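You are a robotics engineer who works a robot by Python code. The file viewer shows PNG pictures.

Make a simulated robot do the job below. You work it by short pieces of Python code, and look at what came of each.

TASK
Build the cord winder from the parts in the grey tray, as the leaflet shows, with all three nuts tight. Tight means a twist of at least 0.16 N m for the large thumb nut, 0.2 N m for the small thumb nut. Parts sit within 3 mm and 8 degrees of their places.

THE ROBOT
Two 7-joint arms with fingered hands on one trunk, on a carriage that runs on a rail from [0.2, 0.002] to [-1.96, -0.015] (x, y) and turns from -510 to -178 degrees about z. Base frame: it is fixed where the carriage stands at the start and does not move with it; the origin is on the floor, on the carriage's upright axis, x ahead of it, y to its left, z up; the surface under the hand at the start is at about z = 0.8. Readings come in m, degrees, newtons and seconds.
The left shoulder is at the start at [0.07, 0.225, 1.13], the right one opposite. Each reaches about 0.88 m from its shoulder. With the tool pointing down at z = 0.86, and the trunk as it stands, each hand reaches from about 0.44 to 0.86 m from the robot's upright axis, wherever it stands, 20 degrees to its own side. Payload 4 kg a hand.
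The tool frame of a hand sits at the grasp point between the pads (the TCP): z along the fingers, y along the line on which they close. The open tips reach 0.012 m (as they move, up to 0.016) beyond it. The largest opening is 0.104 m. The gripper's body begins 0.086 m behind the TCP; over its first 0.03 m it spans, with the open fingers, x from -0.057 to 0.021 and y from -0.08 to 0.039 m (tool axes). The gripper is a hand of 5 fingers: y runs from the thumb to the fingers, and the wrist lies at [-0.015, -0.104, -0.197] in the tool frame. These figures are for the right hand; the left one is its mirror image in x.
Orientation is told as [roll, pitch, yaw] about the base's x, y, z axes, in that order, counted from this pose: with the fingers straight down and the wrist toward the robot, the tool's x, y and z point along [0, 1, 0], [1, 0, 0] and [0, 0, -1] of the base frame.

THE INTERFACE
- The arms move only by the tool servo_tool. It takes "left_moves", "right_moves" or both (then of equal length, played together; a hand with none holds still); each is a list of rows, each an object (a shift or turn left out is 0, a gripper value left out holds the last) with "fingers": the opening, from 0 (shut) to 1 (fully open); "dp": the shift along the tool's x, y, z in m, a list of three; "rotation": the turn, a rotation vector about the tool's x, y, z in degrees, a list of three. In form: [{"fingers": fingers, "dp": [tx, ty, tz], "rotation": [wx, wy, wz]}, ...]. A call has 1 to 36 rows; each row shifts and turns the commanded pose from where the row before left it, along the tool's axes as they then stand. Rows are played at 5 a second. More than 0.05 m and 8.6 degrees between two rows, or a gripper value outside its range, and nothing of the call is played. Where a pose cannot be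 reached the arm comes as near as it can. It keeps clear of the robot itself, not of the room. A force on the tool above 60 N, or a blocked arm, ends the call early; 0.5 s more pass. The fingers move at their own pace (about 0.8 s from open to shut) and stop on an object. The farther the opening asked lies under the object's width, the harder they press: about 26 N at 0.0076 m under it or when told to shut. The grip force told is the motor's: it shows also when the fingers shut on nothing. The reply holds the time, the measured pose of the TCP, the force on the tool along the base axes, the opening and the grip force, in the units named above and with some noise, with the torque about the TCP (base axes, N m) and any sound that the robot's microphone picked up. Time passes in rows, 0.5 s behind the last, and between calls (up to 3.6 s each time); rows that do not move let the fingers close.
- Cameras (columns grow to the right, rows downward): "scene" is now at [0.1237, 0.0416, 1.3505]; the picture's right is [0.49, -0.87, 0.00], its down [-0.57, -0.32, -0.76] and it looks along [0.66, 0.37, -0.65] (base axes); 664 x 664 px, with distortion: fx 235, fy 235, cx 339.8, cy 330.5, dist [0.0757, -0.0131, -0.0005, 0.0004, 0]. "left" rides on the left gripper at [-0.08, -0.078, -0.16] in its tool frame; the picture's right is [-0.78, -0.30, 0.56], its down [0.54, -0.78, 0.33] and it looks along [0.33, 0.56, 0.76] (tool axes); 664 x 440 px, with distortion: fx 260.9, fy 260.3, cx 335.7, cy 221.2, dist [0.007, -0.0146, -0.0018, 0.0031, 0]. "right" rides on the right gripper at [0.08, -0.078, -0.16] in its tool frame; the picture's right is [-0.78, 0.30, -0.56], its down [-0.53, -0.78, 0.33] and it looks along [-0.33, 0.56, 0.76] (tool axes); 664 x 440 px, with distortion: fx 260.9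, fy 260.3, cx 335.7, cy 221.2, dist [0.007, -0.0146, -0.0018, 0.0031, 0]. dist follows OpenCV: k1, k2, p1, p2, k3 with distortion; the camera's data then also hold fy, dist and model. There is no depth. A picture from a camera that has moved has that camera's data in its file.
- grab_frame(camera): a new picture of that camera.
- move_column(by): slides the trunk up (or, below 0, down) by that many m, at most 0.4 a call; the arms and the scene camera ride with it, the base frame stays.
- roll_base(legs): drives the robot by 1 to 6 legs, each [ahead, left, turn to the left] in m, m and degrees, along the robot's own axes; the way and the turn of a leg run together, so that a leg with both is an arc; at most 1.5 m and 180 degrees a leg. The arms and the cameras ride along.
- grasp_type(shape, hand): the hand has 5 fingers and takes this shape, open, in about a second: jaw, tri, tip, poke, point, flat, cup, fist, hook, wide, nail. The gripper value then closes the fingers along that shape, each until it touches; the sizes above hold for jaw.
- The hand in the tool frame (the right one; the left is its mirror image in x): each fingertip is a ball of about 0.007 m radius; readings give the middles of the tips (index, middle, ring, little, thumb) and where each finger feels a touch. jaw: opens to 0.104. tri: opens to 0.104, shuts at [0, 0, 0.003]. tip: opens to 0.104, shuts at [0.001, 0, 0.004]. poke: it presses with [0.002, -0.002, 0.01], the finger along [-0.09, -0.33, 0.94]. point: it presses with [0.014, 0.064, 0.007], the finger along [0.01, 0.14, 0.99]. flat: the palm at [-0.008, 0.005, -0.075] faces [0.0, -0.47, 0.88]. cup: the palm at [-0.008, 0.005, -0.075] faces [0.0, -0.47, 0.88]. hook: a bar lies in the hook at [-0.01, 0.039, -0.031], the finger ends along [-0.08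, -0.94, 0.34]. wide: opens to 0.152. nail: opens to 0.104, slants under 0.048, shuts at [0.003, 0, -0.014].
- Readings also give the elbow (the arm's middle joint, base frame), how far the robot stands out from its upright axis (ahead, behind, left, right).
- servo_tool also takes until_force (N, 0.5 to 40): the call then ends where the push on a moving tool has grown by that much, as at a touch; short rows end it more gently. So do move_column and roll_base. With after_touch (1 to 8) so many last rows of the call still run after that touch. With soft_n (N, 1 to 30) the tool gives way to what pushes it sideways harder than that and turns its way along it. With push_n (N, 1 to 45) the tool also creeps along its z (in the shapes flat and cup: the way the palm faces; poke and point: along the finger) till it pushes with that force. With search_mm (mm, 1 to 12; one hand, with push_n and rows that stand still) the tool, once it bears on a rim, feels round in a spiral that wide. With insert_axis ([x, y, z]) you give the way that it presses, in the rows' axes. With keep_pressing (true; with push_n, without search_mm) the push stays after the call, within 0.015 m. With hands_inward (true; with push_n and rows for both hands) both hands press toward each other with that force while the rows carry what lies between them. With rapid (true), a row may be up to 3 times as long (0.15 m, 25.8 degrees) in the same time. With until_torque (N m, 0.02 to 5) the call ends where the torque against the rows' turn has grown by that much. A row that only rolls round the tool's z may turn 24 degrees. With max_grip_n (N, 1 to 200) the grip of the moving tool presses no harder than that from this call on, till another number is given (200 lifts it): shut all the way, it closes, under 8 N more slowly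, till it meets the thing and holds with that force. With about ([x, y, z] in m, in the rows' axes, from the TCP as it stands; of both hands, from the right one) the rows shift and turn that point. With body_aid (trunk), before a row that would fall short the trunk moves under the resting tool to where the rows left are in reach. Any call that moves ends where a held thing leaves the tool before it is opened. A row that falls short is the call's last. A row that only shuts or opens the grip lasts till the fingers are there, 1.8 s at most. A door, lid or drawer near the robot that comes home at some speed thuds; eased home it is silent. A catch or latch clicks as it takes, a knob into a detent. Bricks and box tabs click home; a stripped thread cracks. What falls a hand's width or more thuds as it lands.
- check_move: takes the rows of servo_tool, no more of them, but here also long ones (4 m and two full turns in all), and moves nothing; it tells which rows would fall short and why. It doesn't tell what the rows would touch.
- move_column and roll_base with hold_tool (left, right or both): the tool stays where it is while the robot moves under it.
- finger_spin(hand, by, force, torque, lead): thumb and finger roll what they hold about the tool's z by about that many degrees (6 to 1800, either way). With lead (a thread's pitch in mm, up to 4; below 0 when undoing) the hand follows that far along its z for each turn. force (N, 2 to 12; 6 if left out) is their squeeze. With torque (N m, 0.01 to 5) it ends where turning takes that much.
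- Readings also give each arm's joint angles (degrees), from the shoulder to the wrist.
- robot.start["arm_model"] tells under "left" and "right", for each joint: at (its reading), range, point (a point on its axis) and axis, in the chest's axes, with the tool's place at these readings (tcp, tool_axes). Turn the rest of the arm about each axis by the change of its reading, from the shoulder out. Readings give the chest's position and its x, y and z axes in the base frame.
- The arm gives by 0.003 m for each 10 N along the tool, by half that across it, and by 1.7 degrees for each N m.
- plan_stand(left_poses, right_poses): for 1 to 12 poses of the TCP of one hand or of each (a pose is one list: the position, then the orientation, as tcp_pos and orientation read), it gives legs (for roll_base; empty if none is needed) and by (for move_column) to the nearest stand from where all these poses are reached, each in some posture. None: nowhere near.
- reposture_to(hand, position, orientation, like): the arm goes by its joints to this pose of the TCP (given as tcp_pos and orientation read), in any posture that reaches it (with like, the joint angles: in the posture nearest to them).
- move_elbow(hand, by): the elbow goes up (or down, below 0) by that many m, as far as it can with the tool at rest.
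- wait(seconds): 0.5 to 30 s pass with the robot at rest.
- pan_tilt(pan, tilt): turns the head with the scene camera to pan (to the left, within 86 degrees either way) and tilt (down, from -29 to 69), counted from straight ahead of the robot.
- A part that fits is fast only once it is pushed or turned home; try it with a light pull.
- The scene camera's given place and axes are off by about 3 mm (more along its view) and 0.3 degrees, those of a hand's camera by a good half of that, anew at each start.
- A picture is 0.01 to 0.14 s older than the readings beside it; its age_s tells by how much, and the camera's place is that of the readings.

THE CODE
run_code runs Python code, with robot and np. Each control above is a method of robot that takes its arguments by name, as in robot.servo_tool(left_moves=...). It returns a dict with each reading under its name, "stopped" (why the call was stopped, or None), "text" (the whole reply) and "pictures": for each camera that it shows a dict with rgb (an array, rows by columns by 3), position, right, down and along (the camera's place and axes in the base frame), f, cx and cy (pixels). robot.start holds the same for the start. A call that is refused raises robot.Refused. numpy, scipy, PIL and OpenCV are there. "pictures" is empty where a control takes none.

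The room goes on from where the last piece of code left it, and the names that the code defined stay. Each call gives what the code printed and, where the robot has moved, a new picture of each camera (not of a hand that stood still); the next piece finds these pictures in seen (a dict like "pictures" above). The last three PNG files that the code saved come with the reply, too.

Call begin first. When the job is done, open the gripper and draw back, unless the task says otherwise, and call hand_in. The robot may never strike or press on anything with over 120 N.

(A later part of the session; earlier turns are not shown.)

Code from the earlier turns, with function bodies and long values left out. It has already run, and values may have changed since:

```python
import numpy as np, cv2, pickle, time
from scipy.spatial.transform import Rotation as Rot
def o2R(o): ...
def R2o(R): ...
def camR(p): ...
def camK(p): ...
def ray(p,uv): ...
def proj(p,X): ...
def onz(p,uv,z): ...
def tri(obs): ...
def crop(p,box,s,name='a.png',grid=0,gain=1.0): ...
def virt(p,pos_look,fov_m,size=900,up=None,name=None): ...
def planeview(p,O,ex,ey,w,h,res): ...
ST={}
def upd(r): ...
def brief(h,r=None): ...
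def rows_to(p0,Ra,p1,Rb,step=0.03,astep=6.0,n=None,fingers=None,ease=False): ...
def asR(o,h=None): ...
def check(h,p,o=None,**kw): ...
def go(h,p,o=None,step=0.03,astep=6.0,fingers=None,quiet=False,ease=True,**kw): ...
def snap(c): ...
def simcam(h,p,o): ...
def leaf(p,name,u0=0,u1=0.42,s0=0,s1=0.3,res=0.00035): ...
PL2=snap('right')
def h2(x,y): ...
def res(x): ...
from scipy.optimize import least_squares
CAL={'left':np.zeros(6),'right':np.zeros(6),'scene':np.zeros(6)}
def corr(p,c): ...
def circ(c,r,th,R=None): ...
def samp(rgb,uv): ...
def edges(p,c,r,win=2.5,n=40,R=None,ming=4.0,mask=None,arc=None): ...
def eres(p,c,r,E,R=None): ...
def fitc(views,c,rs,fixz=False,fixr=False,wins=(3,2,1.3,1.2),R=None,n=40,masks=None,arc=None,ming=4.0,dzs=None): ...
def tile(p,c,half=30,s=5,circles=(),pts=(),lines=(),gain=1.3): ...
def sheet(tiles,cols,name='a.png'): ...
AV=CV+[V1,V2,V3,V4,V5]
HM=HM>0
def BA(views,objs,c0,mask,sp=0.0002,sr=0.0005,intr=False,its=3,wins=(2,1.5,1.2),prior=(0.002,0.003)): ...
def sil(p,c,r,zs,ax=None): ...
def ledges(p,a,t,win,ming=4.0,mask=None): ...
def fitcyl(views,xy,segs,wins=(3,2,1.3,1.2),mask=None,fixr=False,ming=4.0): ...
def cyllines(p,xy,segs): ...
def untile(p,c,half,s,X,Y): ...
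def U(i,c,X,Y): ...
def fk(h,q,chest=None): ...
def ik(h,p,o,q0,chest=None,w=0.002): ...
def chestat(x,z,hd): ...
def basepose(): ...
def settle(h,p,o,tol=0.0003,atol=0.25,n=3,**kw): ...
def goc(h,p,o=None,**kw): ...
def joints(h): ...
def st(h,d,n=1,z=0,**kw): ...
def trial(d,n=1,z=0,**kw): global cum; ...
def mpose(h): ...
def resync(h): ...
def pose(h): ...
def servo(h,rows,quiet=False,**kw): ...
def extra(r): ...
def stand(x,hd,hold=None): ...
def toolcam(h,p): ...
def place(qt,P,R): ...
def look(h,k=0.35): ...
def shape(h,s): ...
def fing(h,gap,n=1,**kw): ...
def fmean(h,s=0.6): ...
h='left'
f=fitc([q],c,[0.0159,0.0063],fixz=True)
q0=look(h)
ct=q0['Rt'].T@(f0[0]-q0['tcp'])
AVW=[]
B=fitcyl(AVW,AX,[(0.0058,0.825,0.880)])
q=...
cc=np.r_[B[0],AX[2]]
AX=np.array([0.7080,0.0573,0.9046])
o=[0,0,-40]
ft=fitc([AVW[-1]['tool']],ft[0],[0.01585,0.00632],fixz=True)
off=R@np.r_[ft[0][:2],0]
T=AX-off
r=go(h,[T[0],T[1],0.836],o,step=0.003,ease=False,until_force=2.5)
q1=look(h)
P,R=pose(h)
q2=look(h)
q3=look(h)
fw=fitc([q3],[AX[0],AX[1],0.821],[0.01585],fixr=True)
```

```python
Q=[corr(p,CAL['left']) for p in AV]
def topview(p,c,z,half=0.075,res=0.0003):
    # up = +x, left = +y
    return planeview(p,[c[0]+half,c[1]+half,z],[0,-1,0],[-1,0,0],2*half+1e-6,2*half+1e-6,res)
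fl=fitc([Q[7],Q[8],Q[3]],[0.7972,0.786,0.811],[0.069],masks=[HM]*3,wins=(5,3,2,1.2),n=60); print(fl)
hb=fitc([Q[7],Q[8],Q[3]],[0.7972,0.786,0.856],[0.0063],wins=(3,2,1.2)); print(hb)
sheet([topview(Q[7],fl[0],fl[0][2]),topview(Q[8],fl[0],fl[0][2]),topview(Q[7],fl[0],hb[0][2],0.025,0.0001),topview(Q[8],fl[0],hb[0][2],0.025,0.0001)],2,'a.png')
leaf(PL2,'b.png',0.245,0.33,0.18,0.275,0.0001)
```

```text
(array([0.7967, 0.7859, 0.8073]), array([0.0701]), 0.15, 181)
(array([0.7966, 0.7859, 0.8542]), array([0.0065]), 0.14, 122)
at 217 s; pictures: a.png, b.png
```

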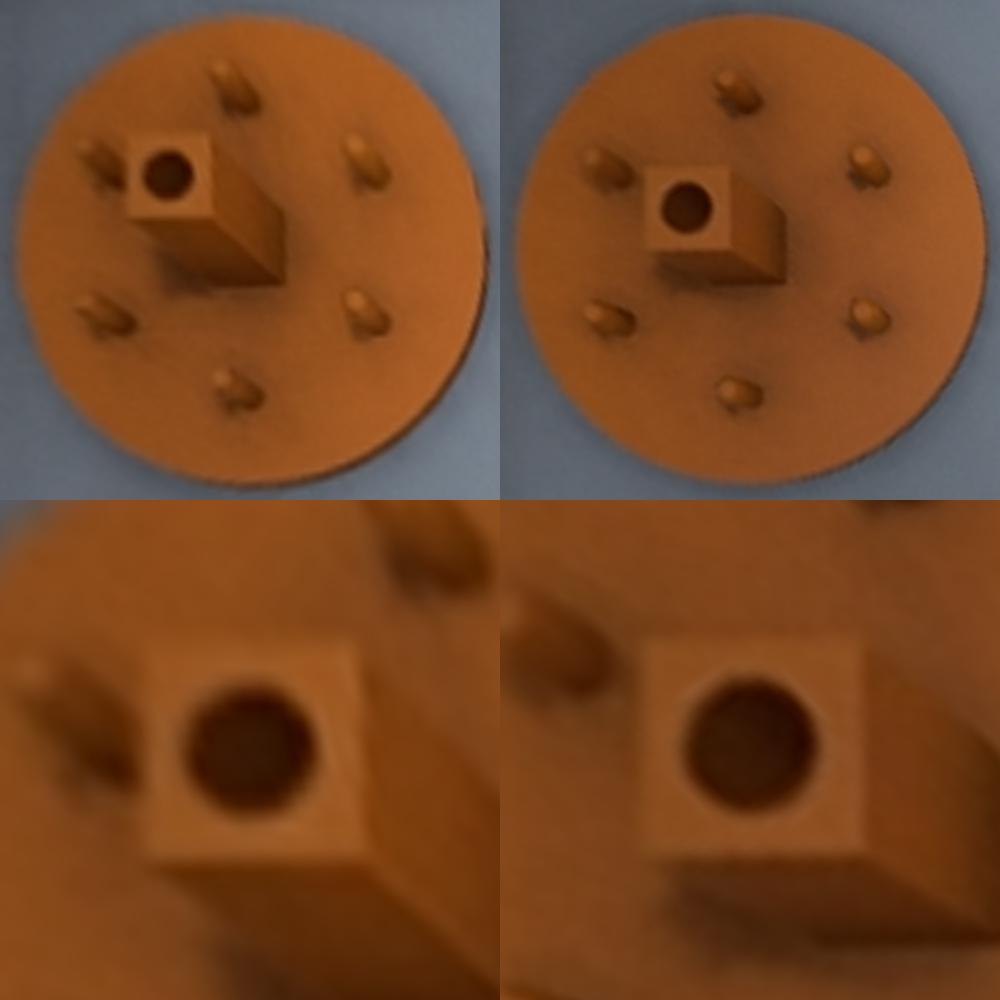

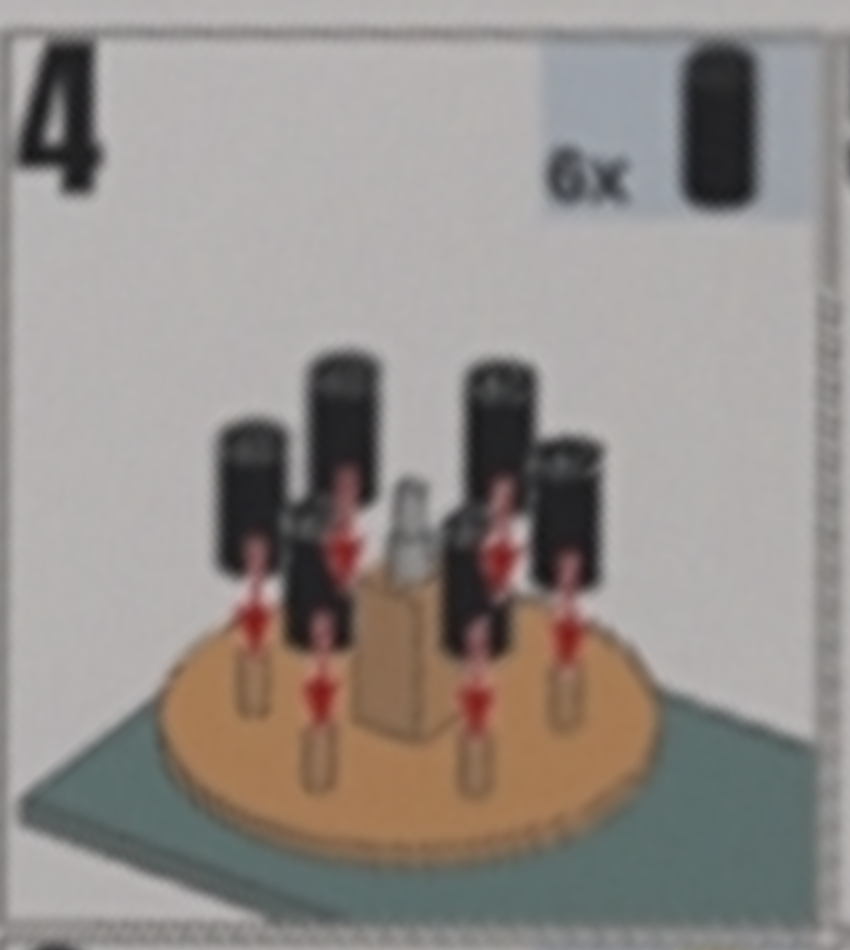

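```python
def YT(yaw,ty=0,tx=0): return o2R([0,0,yaw])@Rot.from_euler('y',ty,degrees=True).as_matrix()@Rot.from_euler('x',tx,degrees=True).as_matrix()
goc(h,[0.68,0.20,0.99],[0,0,-20],quiet=True)
goc(h,[0.68,0.50,0.99],[0,0,25],quiet=True); joints(h)
stand(0.197,-20,hold='left'); joints(h)
goc(h,[0.74,0.68,0.97],[0,0,60]); joints(h)
HB=np.array([0.7968,0.7859,0.8545])
for yaw,ty in ((91,0),(91,-8),(91,-12),(91,-18),(1,20),(1,30)):
    for z in (0.92,0.845):
        print(yaw,ty,z,check(h,[HB[0],HB[1],z],YT(yaw,ty)).split('\n')[0][:160])
```

```text
j [27.3, 127.4, -55.5, 100.2, 93.8, -35.3, 45.1] elbow [0.2863, 0.4609, 1.3079] out [0.489, 2.103, 0.764, 1.073]
stand [  0.195 -20.004] chest z 1.1327 None
   j [33.6, 139.0, -63.7, 118.1, 88.5, -29.0, 49.7] elbow [0.2996, 0.4519, 1.343] out [0.489, 2.269, 0.695, 0.948]
L t 229.0 pos [0.7393, 0.681, 0.9711] ori [0.2, -0.2, 60.1] F [0.4, 0.9, -0.1] T [0.04, 0.0, 0.0] gap 0.0415 grip 0.2 stop: None
   j [21.2, 120.7, -57.6, 80.3, 90.7, -43.4, 63.4] elbow [0.3969, 0.4902, 1.2867] out [0.489, 2.269, 0.89, 0.948]
91 0 0.92 every row is in reach
91 0 0.845 left hand would fall short: row 4 (row 4: the arm is stretched; short by 0.009 m and 1.0 degrees; no clear posture reaches the last pose from here; it does with
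91 -8 0.92 every row is in reach
91 -8 0.845 every row is in reach
91 -12 0.92 every row is in reach
91 -12 0.845 every row is in reach
91 -18 0.92 every row is in reach
91 -18 0.845 every row is in reach
1 20 0.92 every row is in reach
1 20 0.845 every row is in reach
1 30 0.92 every row is in reach
1 30 0.845 every row is in reach
at 229 s; pictures: scene, right, left
```

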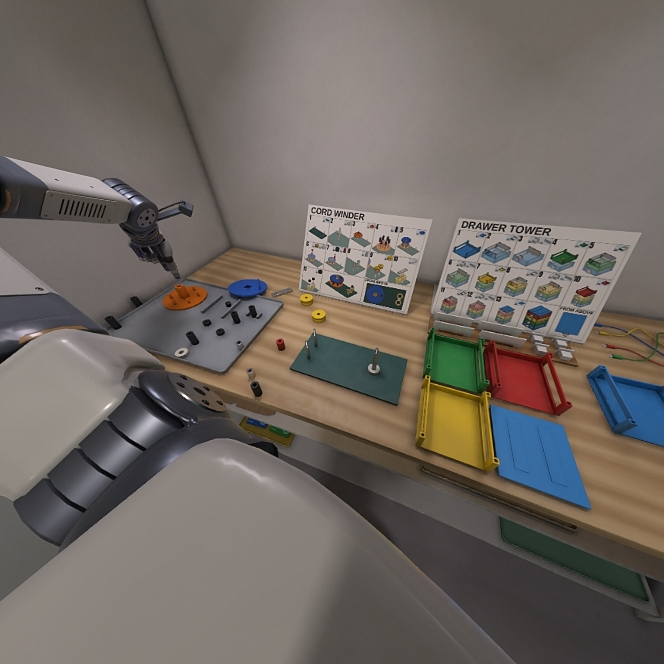

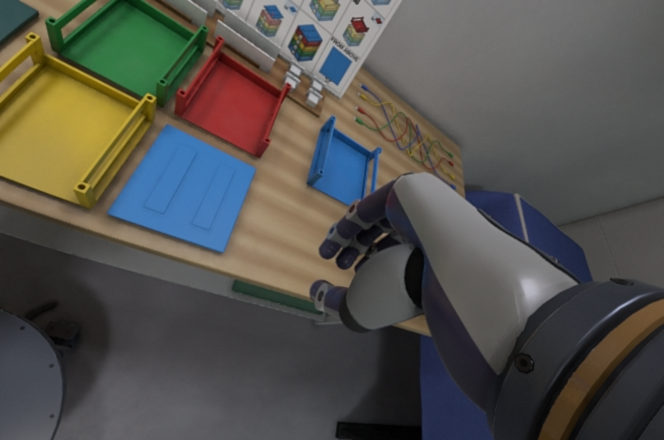

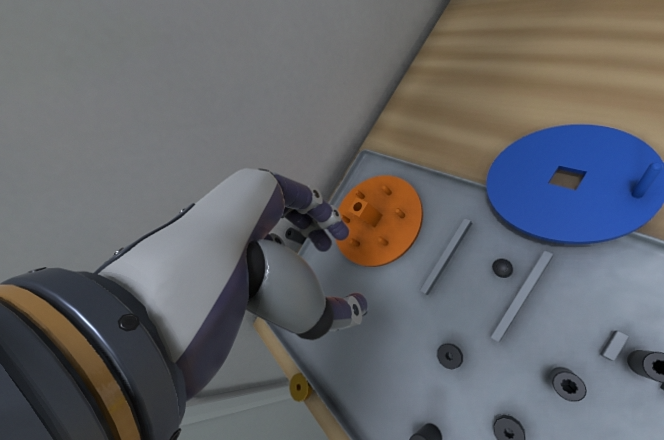

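```python
Rg=YT(91,-8)
goc(h,[HB[0],HB[1],0.92],Rg,step=0.02); joints(h); q1=look(h)
goc(h,[HB[0],HB[1],0.88],Rg,step=0.015); joints(h); q2=look(h)
hb=fitc([q1,q2],HB,[0.0065],fixz=True); print(hb)
def fitpoly(views,c,ang,segs,wins=(2.5,1.5,1.2),free=(0,1,3),ming=2.0,mask=None,R=None):
    """segs: list of (p0,p1) in the part's frame (3d); fits x,y,z,angle(deg) as listed in free"""
    x=np.r_[c,np.radians(ang)]; free=list(free); R=np.eye(3) if R is None else R
    L=np.concatenate([np.array(a)+np.linspace(0.12,0.88,8)[:,None]*(np.array(b)-np.array(a)) for a,b in segs]); D=np.concatenate([[np.array(b)-np.array(a)]*8 for a,b in segs])
    def W(x,L): return x[:3]+L@(R@Rot.from_euler('z',x[3]).as_matrix()).T
    for w in wins:
        E=[]
        for p in views:
            a=proj(p,W(x,L)); t=proj(p,W(x,L+D*1e-3))-a; t/=np.linalg.norm(t,axis=1)[:,None]; E.append((p,ledges(p,a,t,w,ming,mask)))
        def f(y):
            z=x.copy(); z[free]=y
            return np.concatenate([(np.sum((proj(p,W(z,L))-e)*nr,1)*np.sqrt(np.minimum(g,15)/15))[ok] for p,(ok,e,nr,g) in E]+[(y-x[free])*1.0])
        s=least_squares(f,x[free],loss='soft_l1',f_scale=0.25,x_scale=0.001); x[free]=s.x
    return x[:3].copy(),float(np.degrees(x[3])),float(np.median(np.abs(s.fun)).round(2)),len(s.fun)
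def rect(a,b,z=0): 
    P=[(a,b,z),(-a,b,z),(-a,-b,z),(a,-b,z)]; return [(P[i],P[(i+1)%4]) for i in range(4)]
def polylines(c,ang,segs,R=None): 
    M=(np.eye(3) if R is None else R)@Rot.from_euler('z',ang,degrees=True).as_matrix(); return [c+np.array(s)@M.T for s in segs]
sq=fitpoly([q1,q2,Q[7],Q[8]],hb[0],1,rect(0.011,0.011)); print(sq)
sheet([tile(q,HB,50,6,[(hb[0],hb[1][0])],lines=polylines(hb[0],sq[1],rect(0.011,0.011))) for q in (q1,q2)],2)
```

```text
L t 231.6 pos [0.7958, 0.7861, 0.921] ori [-8.0, 0.1, 90.8] F [-0.8, -0.5, 0.0] T [-0.03, -0.01, 0.0] gap 0.0415 grip 0.0 stop: None
   j [-46.8, 100.5, 13.1, 31.6, 92.0, -54.9, 70.3] elbow [0.5094, 0.4823, 1.1616] out [0.489, 2.269, 1.0, 0.948]
L t 233.2 pos [0.7972, 0.7857, 0.8795] ori [-8.0, 0.1, 90.9] F [-0.2, -0.4, -1.3] T [0.03, -0.01, -0.01] gap 0.0415 grip 0.0 stop: None
   j [-64.4, 101.9, 18.1, 29.1, 102.5, -48.9, 70.8] elbow [0.5261, 0.4734, 1.1487] out [0.489, 2.269, 1.001, 0.948]
(array([0.7963, 0.7869, 0.8545]), array([0.0066]), 0.17, 82)
(array([0.7964, 0.7859, 0.8545]), 1.0168333275355048, 0.25, 113)
at 233 s; pictures: scene, left, a.png
```

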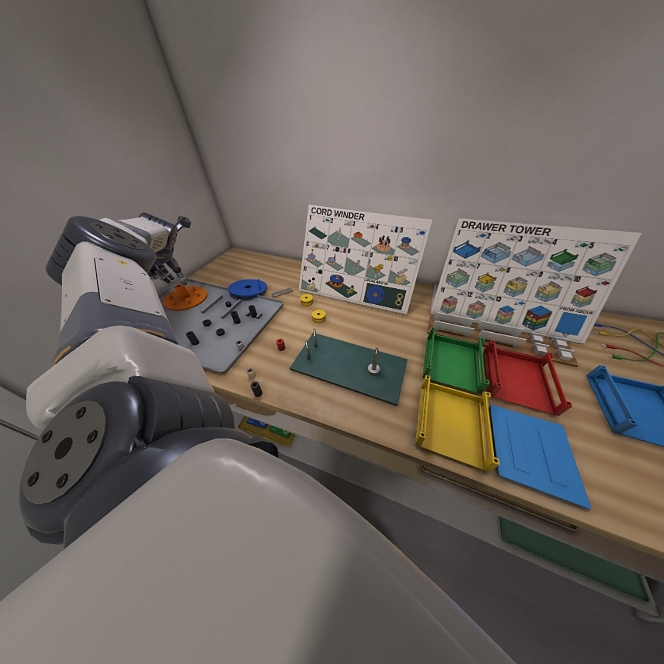

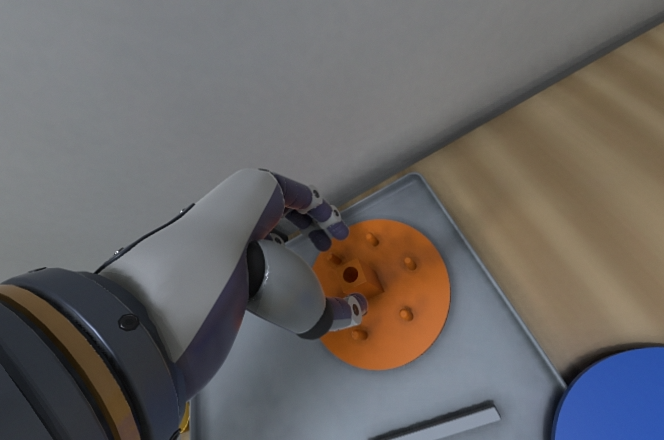

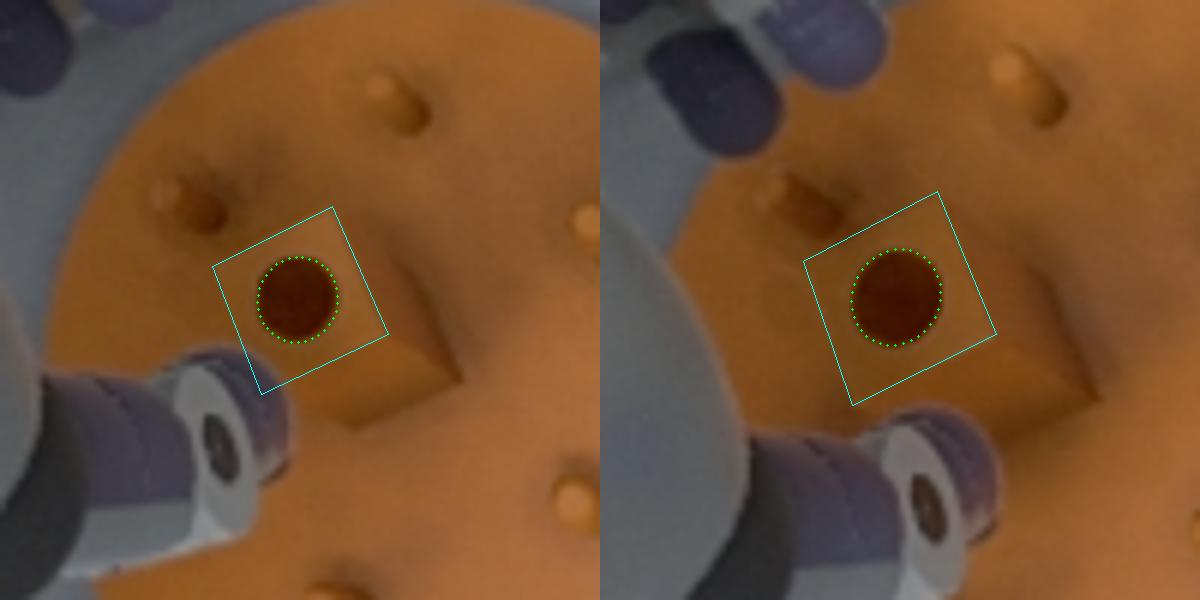

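```python
goc(h,[0.7959,0.7865,0.847],Rg,step=0.006,until_force=4); joints(h)
r=fing(h,0.0,1,max_grip_n=18); r=servo(h,[{}]*3); print(r['left_fingertips'])
q0=look(h); P,R=pose(h)
hb0=fitc([q0],hb[0],[0.0065],fixz=True); print(hb0, R.T@(hb0[0]-P))
goc(h,P+[-0.004,-0.004,0.03],step=0.006); print(fmean(h))
q=look(h)
def fitdisc(qt,c,ax,parts,wins=(4,2.5,1.5,1.2),mask=None,n=60,prior=(0.003,0.1)):
    """rigid body of coaxial circles parts=[(r,dz)], origin c, axis ax; fits position and tilt in one or more views"""
    qts=qt if isinstance(qt,list) else [qt]
    ax=np.array(ax,float)/np.linalg.norm(ax); u=np.cross(ax,[0.3,1,0.1]); u/=np.linalg.norm(u); B=np.c_[u,np.cross(ax,u),ax]
    x=np.r_[c,0,0]; x0=x.copy()
    def G(x): return B@Rot.from_rotvec([x[3],x[4],0]).as_matrix()
    for w in wins:
        Rm=G(x); E=[[edges(p,x[:3]+Rm[:,2]*dz,r,w,n,Rm,4.0,mask) for r,dz in parts] for p in qts]
        def f(x):
            Rm=G(x); return np.concatenate([eres(p,x[:3]+Rm[:,2]*dz,r,e,Rm) for p,Ei in zip(qts,E) for (r,dz),e in zip(parts,Ei)]+[0.3*(x-x0)[:3]/prior[0],0.3*x[3:]/prior[1]])
        s=least_squares(f,x,loss='soft_l1',f_scale=0.25,x_scale=[1e-3]*3+[1e-2]*2); x=s.x
    return x[:3],G(x),float(np.median(np.abs(s.fun)).round(2)),len(s.fun)
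FP=[(0.0065,0),(0.070,-0.046)]
ct=R.T@(hb0[0]-P); at=R.T@[0,0,1.]
d0=fitdisc(q0['tool'],ct,at,FP,mask=None); d1=fitdisc(q['tool'],ct,at,FP,mask=None)
print(ct,at); print(d0[0],d0[1][:,2],d0[2:]); print(d1[0],d1[1][:,2],d1[2:])
sheet([tile(qq['tool'],ct+at*-0.03,110,3,[(d[0]+d[1][:,2]*dz,r,d[1]) for r,dz in FP]) for qq,d in ((q0,d0),(q,d1))],2)
```

```text
Traceback (most recent call last):
  File "code35", line 2, in <module>
    goc(h,[0.7959,0.7865,0.847],Rg,step=0.006,until_force=4); joints(h)
    ~~~^^^^^^^^^^^^^^^^^^^^^^^^^^^^^^^^^^^^^^^^^^^^^^^^^^^^^
RuntimeError: left hand would fall short: row 1 (row 1: joint 1 at its end (1 is at the shoulder); short by 0.014 m and 0.0 degrees; another posture of the arm reaches the last pose; with body_aid the robot looks for a place from which the rows are in reach)
at 233 s; pictures: scene
```

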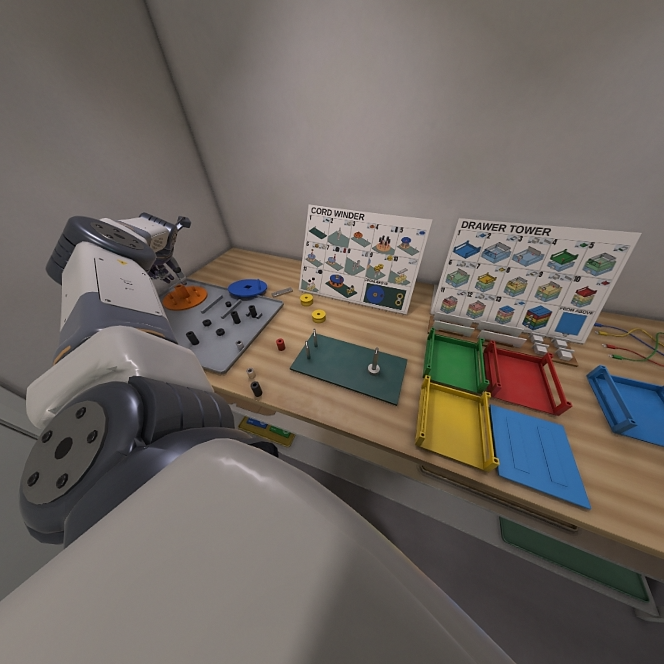

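```python
def column(by,hold=None):
    r=upd(robot.move_column(by=by,**({'hold_tool':hold} if hold else {}))); resync('left'); resync('right'); print('chest',ST['chest position'],r['stopped']); extra(r); return r
goc(h,[0.7959,0.7865,0.90],Rg,step=0.01); joints(h)
column(-0.08,'left'); brief(h); joints(h)
print(check(h,[0.7959,0.7865,0.847],Rg).split('\n')[0])
```

```text
L t 234.7 pos [0.7958, 0.7846, 0.9012] ori [-8.0, 0.1, 90.8] F [-0.5, 0.4, -0.8] T [-0.01, 0.0, -0.04] gap 0.0415 grip 0.1 stop: None
   j [-53.8, 100.6, 15.1, 31.1, 95.6, -52.1, 71.1] elbow [0.5127, 0.4777, 1.1556] out [0.489, 2.269, 1.0, 0.948]
chest [0.1943, 0.0027, 1.052] None
L t 236.6 pos [0.7953, 0.7858, 0.9022] ori [-8.0, 0.1, 90.8] F [0.2, -0.4, -0.2] T [0.0, 0.02, -0.05] gap 0.0415 grip 0.0 stop: None
   j [-32.8, 101.7, 10.8, 30.9, 85.1, -62.2, 66.4] elbow [0.5032, 0.4811, 1.1035] out [0.489, 2.269, 1.001, 0.948]
every row is in reach
at 237 s; pictures: scene, right, left
```

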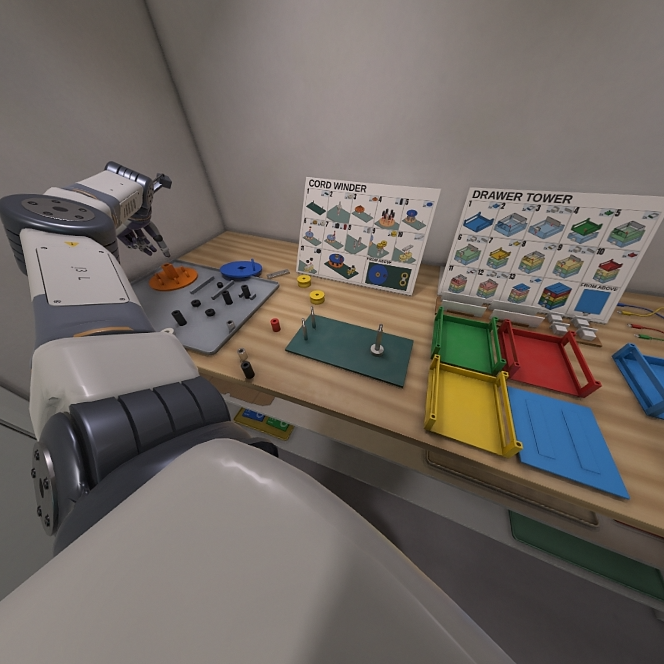

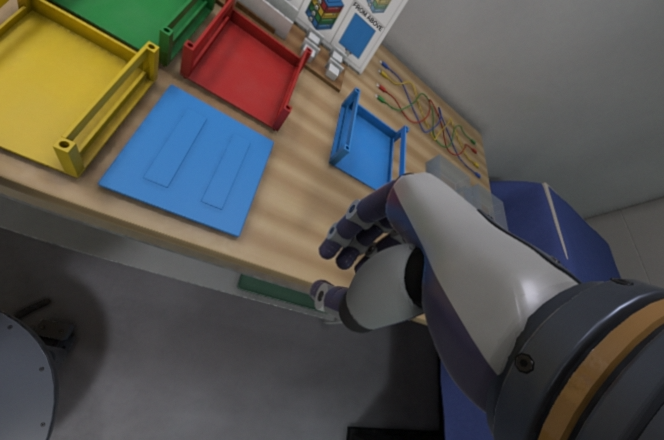

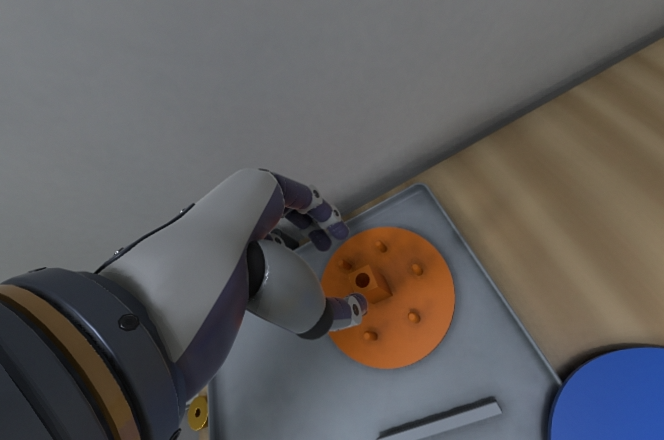

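```python
goc(h,[0.7959,0.7865,0.868],Rg,step=0.01); q=look(h); hb=fitc([q],hb[0],[0.0065],fixz=True); print(hb)
tg=(hb[0]+[0.7964,0.7865,0.8545])/2
goc(h,[tg[0]-0.0005,tg[1],0.847],Rg,step=0.006,until_force=4); joints(h)
r=fing(h,0.0,1,max_grip_n=18); r=servo(h,[{}]*3); print(r['left_fingertips'])
q0=look(h); P,R=pose(h)
hb0=fitc([q0],hb[0],[0.0065],fixz=True); print(hb0, R.T@(hb0[0]-P))
goc(h,P+[-0.003,-0.003,0.03],step=0.006); print(fmean(h))
q=look(h)
def fitdisc(qt,c,ax,parts,wins=(4,2.5,1.5,1.2),mask=None,n=60,prior=(0.003,0.1)):
    """rigid body of coaxial circles parts=[(r,dz)], origin c, axis ax; fits position and tilt in one or more views"""
    qts=qt if isinstance(qt,list) else [qt]
    ax=np.array(ax,float)/np.linalg.norm(ax); u=np.cross(ax,[0.3,1,0.1]); u/=np.linalg.norm(u); B=np.c_[u,np.cross(ax,u),ax]
    x=np.r_[c,0,0]; x0=x.copy()
    def G(x): return B@Rot.from_rotvec([x[3],x[4],0]).as_matrix()
    for w in wins:
        Rm=G(x); E=[[edges(p,x[:3]+Rm[:,2]*dz,r,w,n,Rm,4.0,mask) for r,dz in parts] for p in qts]
        def f(x):
            Rm=G(x); return np.concatenate([eres(p,x[:3]+Rm[:,2]*dz,r,e,Rm) for p,Ei in zip(qts,E) for (r,dz),e in zip(parts,Ei)]+[0.3*(x-x0)[:3]/prior[0],0.3*x[3:]/prior[1]])
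        s=least_squares(f,x,loss='soft_l1',f_scale=0.25,x_scale=[1e-3]*3+[1e-2]*2); x=s.x
    return x[:3],G(x),float(np.median(np.abs(s.fun)).round(2)),len(s.fun)
FP=[(0.0065,0),(0.070,-0.046)]
ct=R.T@(hb0[0]-P); at=R.T@[0,0,1.]
d0=fitdisc(q0['tool'],ct,at,FP,mask=None); d1=fitdisc(q['tool'],ct,at,FP,mask=None)
print(ct,at); print(d0[0],d0[1][:,2],d0[2:]); print(d1[0],d1[1][:,2],d1[2:])
sheet([tile(qq['tool'],ct+at*-0.03,110,3,[(d[0]+d[1][:,2]*dz,r,d[1]) for r,dz in FP]) for qq,d in ((q0,d0),(q,d1))],2)
```

```text
L t 238.2 pos [0.7977, 0.7873, 0.8683] ori [-7.9, 0.1, 91.4] F [-0.2, 0.5, -0.3] T [-0.01, -0.02, -0.02] gap 0.0415 grip 0.1 stop: None
(array([0.7959, 0.7875, 0.8545]), array([0.0067]), 0.04, 42)
L t 239.9 pos [0.7969, 0.786, 0.8458] ori [-7.9, 0.2, 91.4] F [-0.2, 0.5, -0.4] T [0.0, 0.0, 0.0] gap 0.0415 grip 0.0 stop: None
   j [-46.7, 100.6, 14.0, 31.2, 91.2, -55.8, 70.3] elbow [0.511, 0.4825, 1.086] out [0.489, 2.269, 1.001, 0.948]
L t 241.7 pos [0.7974, 0.7862, 0.8456] ori [-7.9, 0.1, 91.4] F [0.2, -0.1, 0.3] T [0.03, -0.01, -0.01] gap 0.0172 grip 18.2 stop: None
  > left_touch: [[-0.0092, 0.0104, 0.0038], [0.0082, 0.0106, 0.0032], -, -, [-0.0004, -0.0109, 0.0026]]
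L t 242.4 pos [0.7974, 0.7862, 0.8456] ori [-7.8, 0.1, 91.4] F [0.1, 0.1, -0.5] T [0.01, 0.02, 0.0] gap 0.0172 grip 18.0 stop: None
  > left_touch: [[-0.0094, 0.0105, 0.0043], [0.0086, 0.0106, 0.003], -, -, [-0.0001, -0.0108, 0.0034]]
[[-0.0087, 0.0151, 0.0044], [0.0075, 0.0159, 0.0023], [0.0255, -0.0056, -0.064], [0.0351, -0.0061, -0.0703], [0.0001, -0.016, 0.0036]]
(array([0.7961, 0.7877, 0.8545]), array([0.0067]), 0.05, 42) [-0.0011  0.0011 -0.0079]
L t 244.5 pos [0.7925, 0.7822, 0.8743] ori [-7.8, 0.2, 91.4] F [0.4, -0.1, -1.7] T [0.01, -0.02, 0.03] gap 0.0167 grip 18.1 stop: None
  > left_touch: [[-0.0085, 0.0114, 0.003], [0.008, 0.0111, 0.0032], -, -, [0.0002, -0.0114, 0.0023]]
[-0.19  0.14 -1.  ]
[-0.0011  0.0011 -0.0079] [-0.1392 -0.     -0.9903]
[-0.0018  0.0005 -0.009 ] [-0.1352  0.0025 -0.9908] (0.11, 110)
[-0.0016  0.0006 -0.0088] [-0.1366  0.0157 -0.9905] (0.11, 111)
at 245 s; pictures: scene, left, a.png
```

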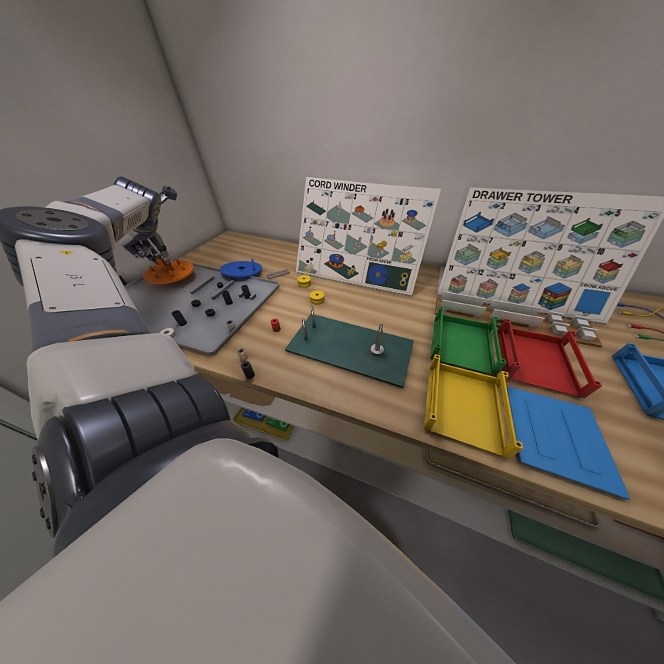

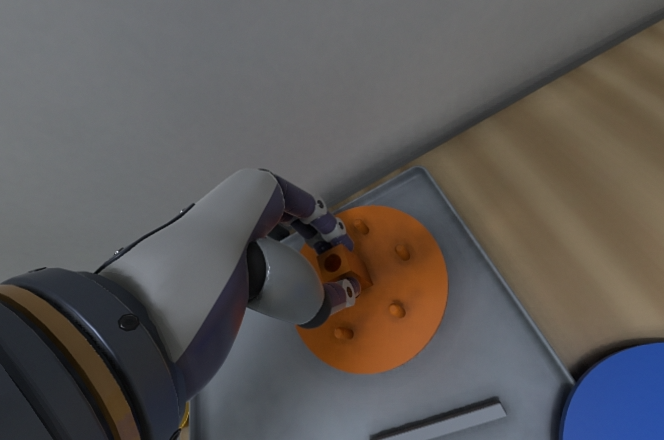

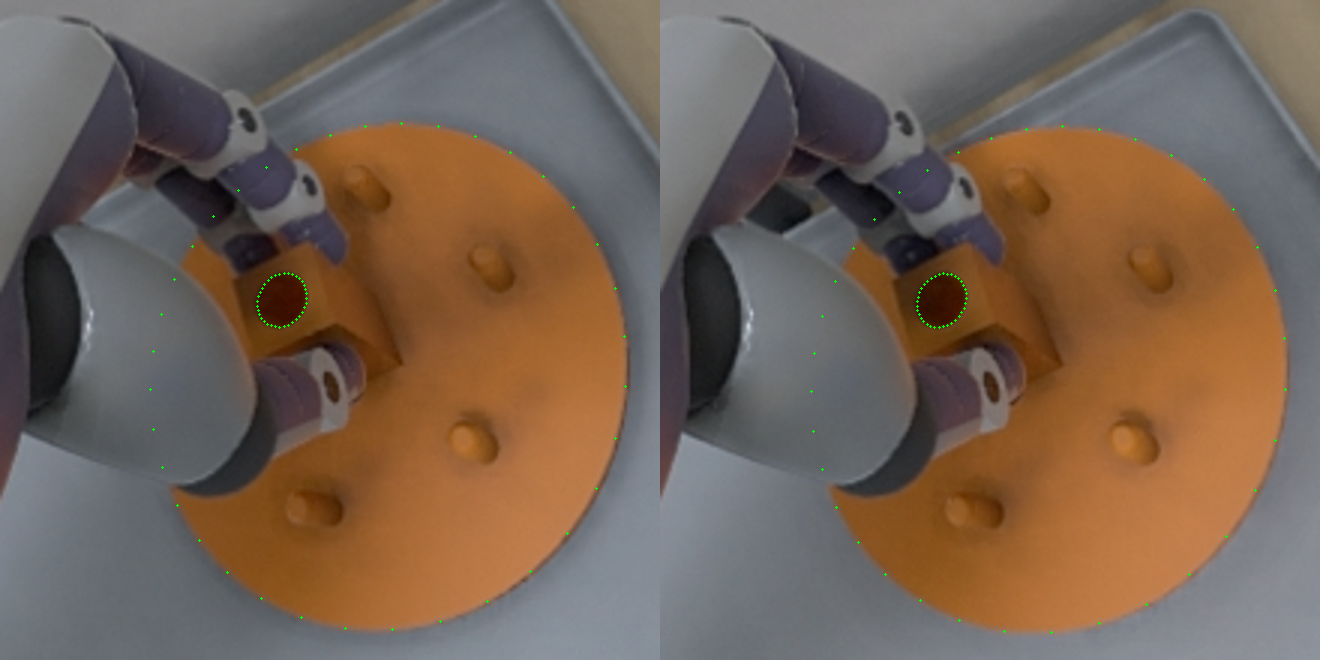

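```python
goc(h,[0.77,0.75,0.96],Rg,step=0.015,quiet=True)
goc(h,[0.69,0.45,1.0],YT(30,-8),step=0.025,astep=5); joints(h)
column(0.08,'left'); stand(0.09,-25,hold='left'); joints(h)
goc(h,[0.70,0.20,1.0],YT(-25,-8),step=0.025,astep=5); joints(h)
goc(h,[0.705,0.07,0.99],YT(-60,-8),step=0.025,astep=5); joints(h)
for yaw in (-60,-89):
  for z in (0.96,0.86): print(yaw,z,check(h,[0.708,0.057,z],YT(yaw,-8)).split('\n')[0][:200])
q=look(h); d1=fitdisc(q['tool'],d1[0],d1[1][:,2],FP); print(d1[0],d1[1][:,2],d1[2:])
```

```text
L t 251.2 pos [0.6909, 0.4502, 0.9996] ori [-7.8, 0.2, 30.4] F [0.2, 0.7, -1.5] T [-0.01, -0.01, -0.01] gap 0.0161 grip 18.0 stop: None
  > left_touch: [[-0.0099, 0.0105, 0.0043], [0.0096, 0.0105, 0.0032], -, -, [0.0007, -0.0126, 0.0029]]
   j [57.2, 131.4, -50.6, 118.5, 91.3, -61.2, 53.7] elbow [0.2624, 0.4949, 1.1778] out [0.489, 2.269, 0.655, 0.948]
chest [0.1955, 0.002, 1.1297] None
  > left_touch: [[-0.0088, 0.0096, 0.0038], [0.0103, 0.0106, 0.0034], -, -, [0.0012, -0.011, 0.003]]
stand [  0.088 -25.133] chest z 1.1295 None
  > left_touch: [[-0.0086, 0.0103, 0.0045], [0.0102, 0.0115, 0.0031], -, -, [-0.0001, -0.0128, 0.0032]]
   j [52.5, 120.4, -59.9, 106.8, 80.0, -52.4, 58.9] elbow [0.2709, 0.4985, 1.2323] out [0.489, 2.101, 0.723, 1.094]
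L t 260.6 pos [0.6989, 0.1992, 0.9989] ori [-7.9, 0.2, -25.1] F [-0.8, -0.9, -1.9] T [-0.05, 0.01, -0.03] gap 0.0168 grip 17.8 stop: None
  > left_touch: [[-0.0091, 0.0105, 0.0031], [0.0082, 0.0108, 0.0023], -, -, [0.0003, -0.0122, 0.0026]]
   j [53.0, 96.9, -44.9, 113.7, 91.3, -58.9, 22.8] elbow [0.378, 0.4888, 1.157] out [0.523, 2.101, 0.629, 1.094]
L t 263.0 pos [0.7055, 0.0704, 0.9907] ori [-7.8, 0.0, -60.0] F [0.8, -0.4, -2.0] T [0.04, -0.01, -0.01] gap 0.017 grip 17.8 stop: None
  > left_touch: [[-0.0096, 0.0099, 0.0027], [0.0076, 0.0101, 0.0034], -, -, [-0.002, -0.0121, 0.0025]]
   j [60.5, 70.2, -43.9, 102.5, 95.2, -73.5, -4.5] elbow [0.4876, 0.4101, 1.0778] out [0.589, 2.101, 0.614, 1.094]
-60 0.96 every row is in reach
-60 0.86 every row is in reach
-89 0.96 every row is in reach
-89 0.86 every row is in reach
[-0.0019 -0.0005 -0.0095] [-0.1125 -0.0006 -0.9936] (0.17, 112)
at 263 s; pictures: scene, right, left
```

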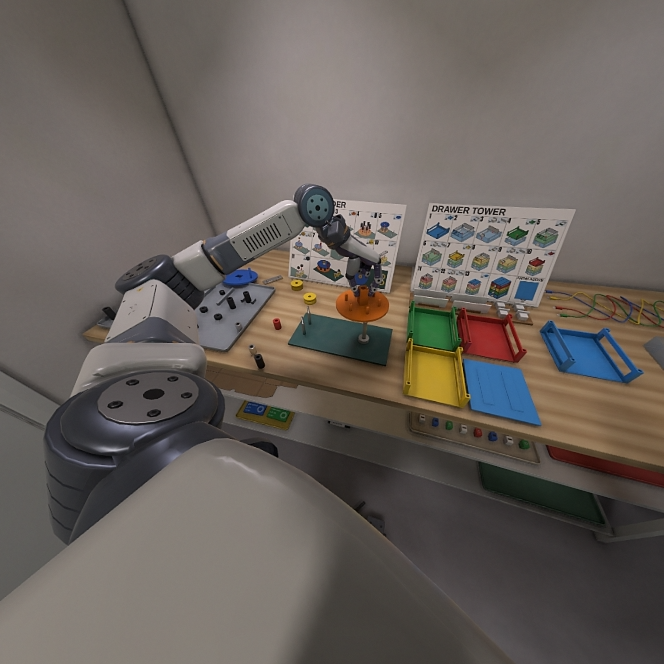

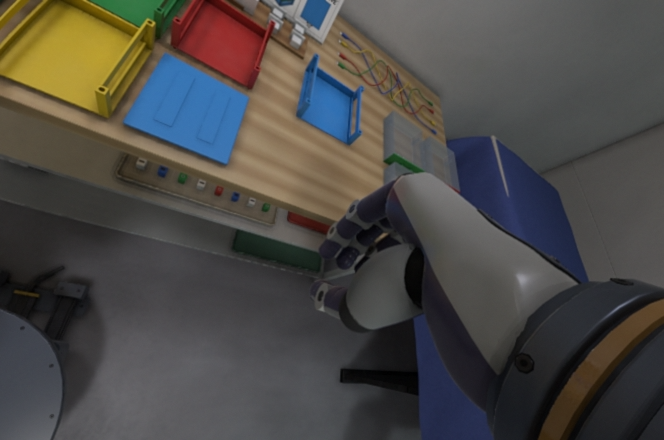

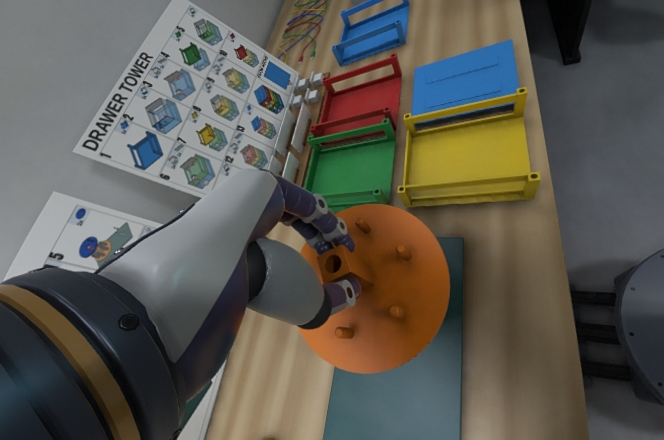

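```python
Rg=YT(-89,-7)
goc(h,[0.73,0.16,0.98],Rg,step=0.02,astep=4); joints(h); qa_=look(h)
goc(h,[0.77,0.12,0.98],Rg,step=0.02,astep=4); qb_=look(h)
for qq in (qa_,qb_):
    print(fitc([qq],[AX[0],AX[1],0.8205],[0.01585],fixz=True), fitcyl([qq],AX,[(0.0058,0.835,0.880)]))
d1=fitdisc(qb_['tool'],d1[0],d1[1][:,2],FP); print(d1[0],d1[1][:,2],d1[2:])
sheet([tile(qq,AX-[0,0,0.04],60,5,[(AX,0.004),(np.r_[AX[:2],0.8205],0.01585)],lines=cyllines(qq,AX,[(0.0059,0.82,0.888)])) for qq in (qa_,qb_)]+[tile(qb_['tool'],d1[0]-d1[1][:,2]*0.03,100,3,[(d1[0]+d1[1][:,2]*dz,r,d1[1]) for r,dz in FP])],2)
```

```text
L t 265.5 pos [0.7296, 0.1593, 0.9794] ori [-7.0, -0.2, -89.0] F [-0.1, -0.7, -0.9] T [-0.01, -0.01, 0.01] gap 0.017 grip 18.7 stop: None
  > left_touch: [[-0.0092, 0.0101, 0.0027], [0.008, 0.0094, 0.0031], -, -, [0.0001, -0.0125, 0.0025]]
   j [60.2, 68.5, -40.6, 80.9, 110.0, -92.1, -49.6] elbow [0.4943, 0.4022, 1.0761] out [0.587, 2.101, 0.604, 1.094]
L t 267.1 pos [0.7697, 0.1191, 0.9799] ori [-7.0, -0.1, -89.0] F [0.3, -0.5, -0.9] T [0.01, 0.0, 0.0] gap 0.017 grip 18.3 stop: None
  > left_touch: [[-0.0094, 0.0102, 0.0038], [0.0086, 0.0114, 0.0035], -, -, [0.0002, -0.0116, 0.0038]]
(array([0.7245, 0.0565, 0.8205]), array([0.0025]), 0.08, 21) (array([0.7082, 0.0574]), array([0.0077]), 0.04, 11)
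(array([0.7084, 0.0582, 0.8205]), array([0.0174]), 0.03, 15) (array([0.7083, 0.0573]), array([0.0055]), 0.02, 6)
[-0.0016 -0.0002 -0.0093] [-0.1081  0.0049 -0.9941] (0.13, 110)
at 267 s; pictures: scene, left, a.png
```

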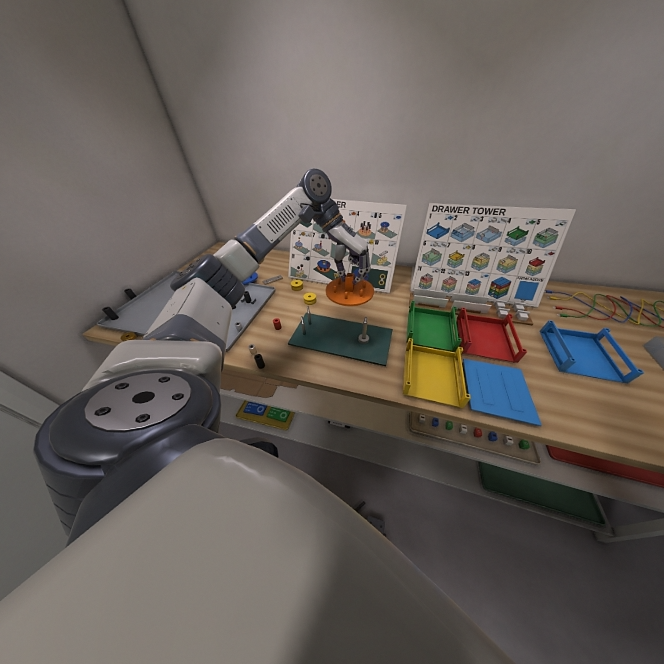

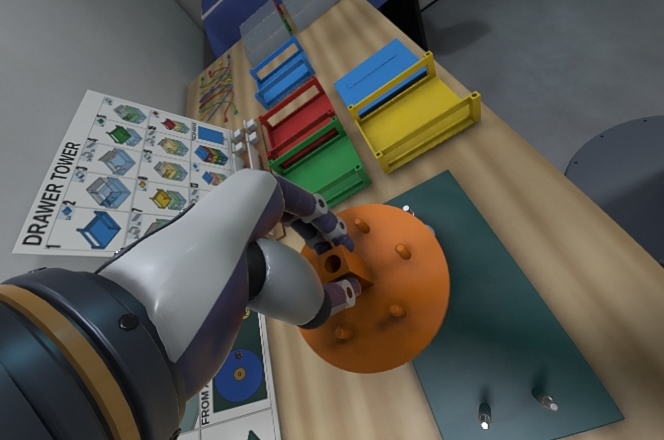

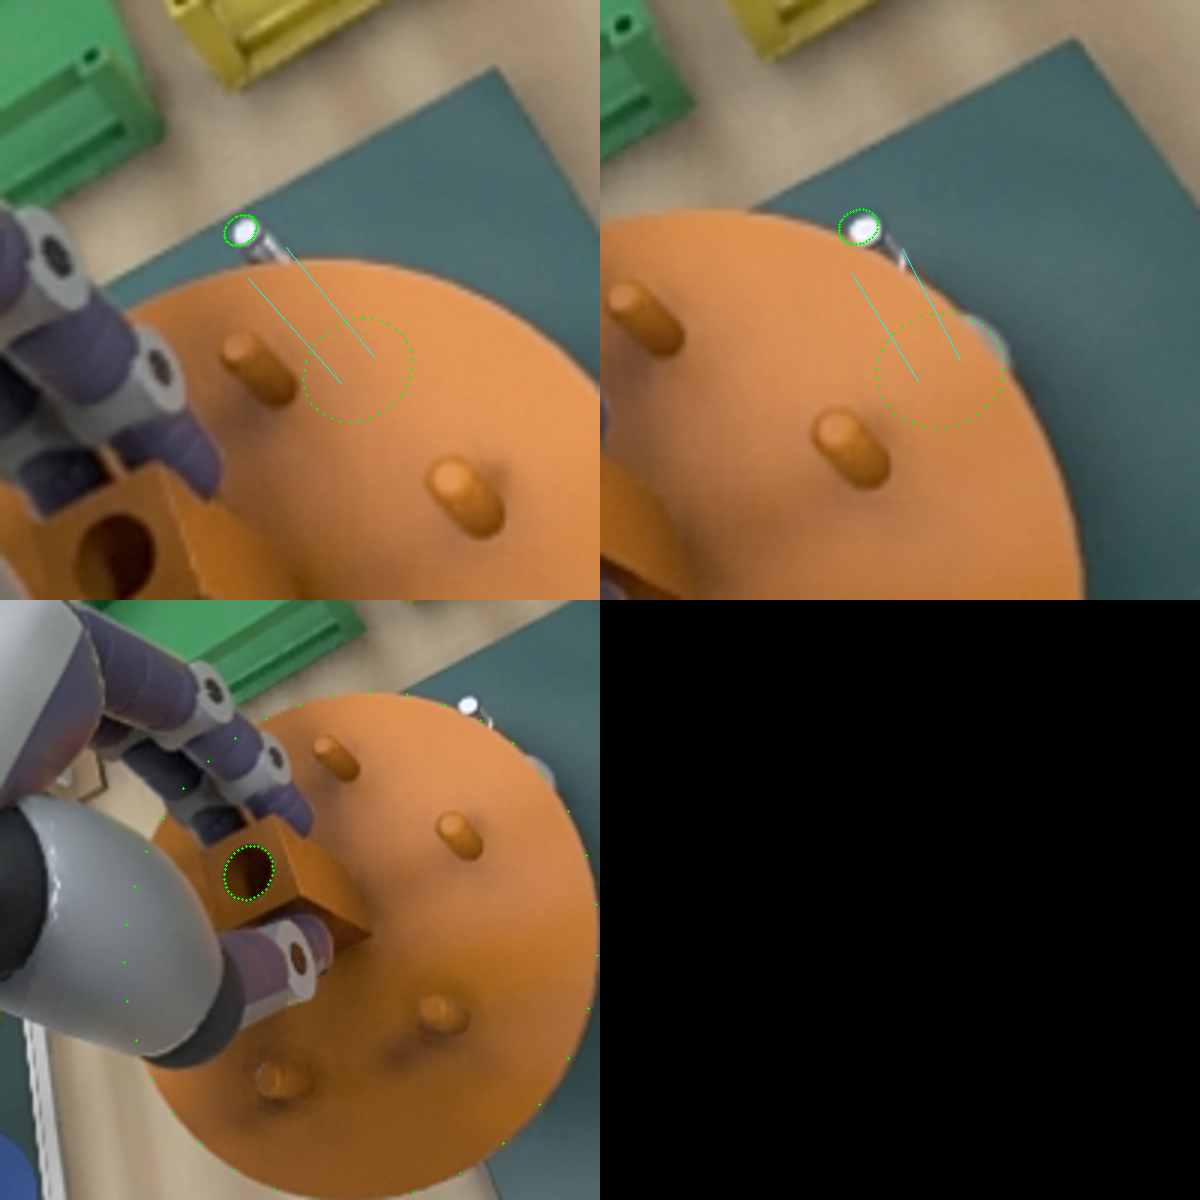

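```python
def align(R,ax_t,c_t,target):
    a=R@ax_t; v=np.cross(a,[0,0,1.]); s=np.linalg.norm(v)
    R2=Rot.from_rotvec(v/max(s,1e-9)*np.arcsin(s)).as_matrix()@R
    return np.array(target)-R2@c_t,R2
AX=np.array([0.7077,0.0573,0.9046])
bot=d1[0]-d1[1][:,2]*0.05
Pt,Rt=align(Rg,d1[1][:,2],bot,AX+[0,0,0.015]); print(Pt,R2o(Rt))
goc(h,Pt+[0,0,0.012],Rt,step=0.015); joints(h)
q=look(h); d1=fitdisc(q['tool'],d1[0],d1[1][:,2],FP); print(d1[0],d1[1][:,2],d1[2:])
bot=d1[0]-d1[1][:,2]*0.05
Pt,Rt=align(Rg,d1[1][:,2],bot,AX)
go(h,Pt+[0,0,0.005],Rt,step=0.008)
r=go(h,Pt+[0,0,-0.010],Rt,step=0.002,ease=False,until_force=3)
if not r['stopped']: r=go(h,Pt+[0,0,-0.030],Rt,step=0.002,ease=False,until_force=3)
print(fmean(h)); q=look(h); d2=fitdisc(q['tool'],d1[0],d1[1][:,2],FP); print(d2[0],d2[1][:,2],d2[2:])
```

```text
[0.7083 0.0571 0.9602] [ -6.2066  -0.281  -89.0019]
L t 269.2 pos [0.7078, 0.0564, 0.9713] ori [-6.3, -0.5, -89.0] F [-0.6, -0.6, -0.4] T [0.01, 0.0, -0.03] gap 0.017 grip 18.5 stop: None
  > left_touch: [[-0.0088, 0.0099, 0.0035], [0.0088, 0.0112, 0.0037], -, -, [0.0001, -0.0116, 0.003]]
   j [61.9, 60.6, -43.7, 89.8, 104.2, -85.3, -36.6] elbow [0.5182, 0.369, 1.0556] out [0.61, 2.101, 0.589, 1.094]
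[-0.0015 -0.0003 -0.0093] [-0.1059  0.0056 -0.9944] (0.15, 111)
L t 270.7 pos [0.7069, 0.0576, 0.9489] ori [-6.0, -0.2, -89.0] F [-0.4, 0.5, -0.9] T [0.03, 0.01, -0.01] gap 0.0169 grip 17.7 stop: None
  > left_touch: [[-0.0089, 0.0092, 0.004], [0.0088, 0.0102, 0.0026], -, -, [-0.0005, -0.0124, 0.0034]]
L t 272.8 pos [0.709, 0.0572, 0.9359] ori [-6.0, -0.2, -89.0] F [-0.7, 0.0, -1.4] T [0.0, -0.02, 0.02] gap 0.0169 grip 17.8 stop: None
  > left_touch: [[-0.0089, 0.01, 0.0039], [0.0097, 0.0117, 0.0028], -, -, [0.0, -0.0118, 0.0038]]
L t 275.3 pos [0.7072, 0.0576, 0.9165] ori [-6.0, -0.2, -89.0] F [-0.3, -1.0, -1.9] T [-0.02, 0.01, 0.0] gap 0.0169 grip 17.5 stop: None
  > left_touch: [[-0.009, 0.0098, 0.0038], [0.0089, 0.0117, 0.0026], -, -, [-0.0004, -0.0117, 0.0035]]
[ 0.32  0.15 -1.45]
[-0.0016 -0.0001 -0.0093] [-0.1066  0.0087 -0.9943] (0.13, 110)
at 276 s; pictures: scene, left
```

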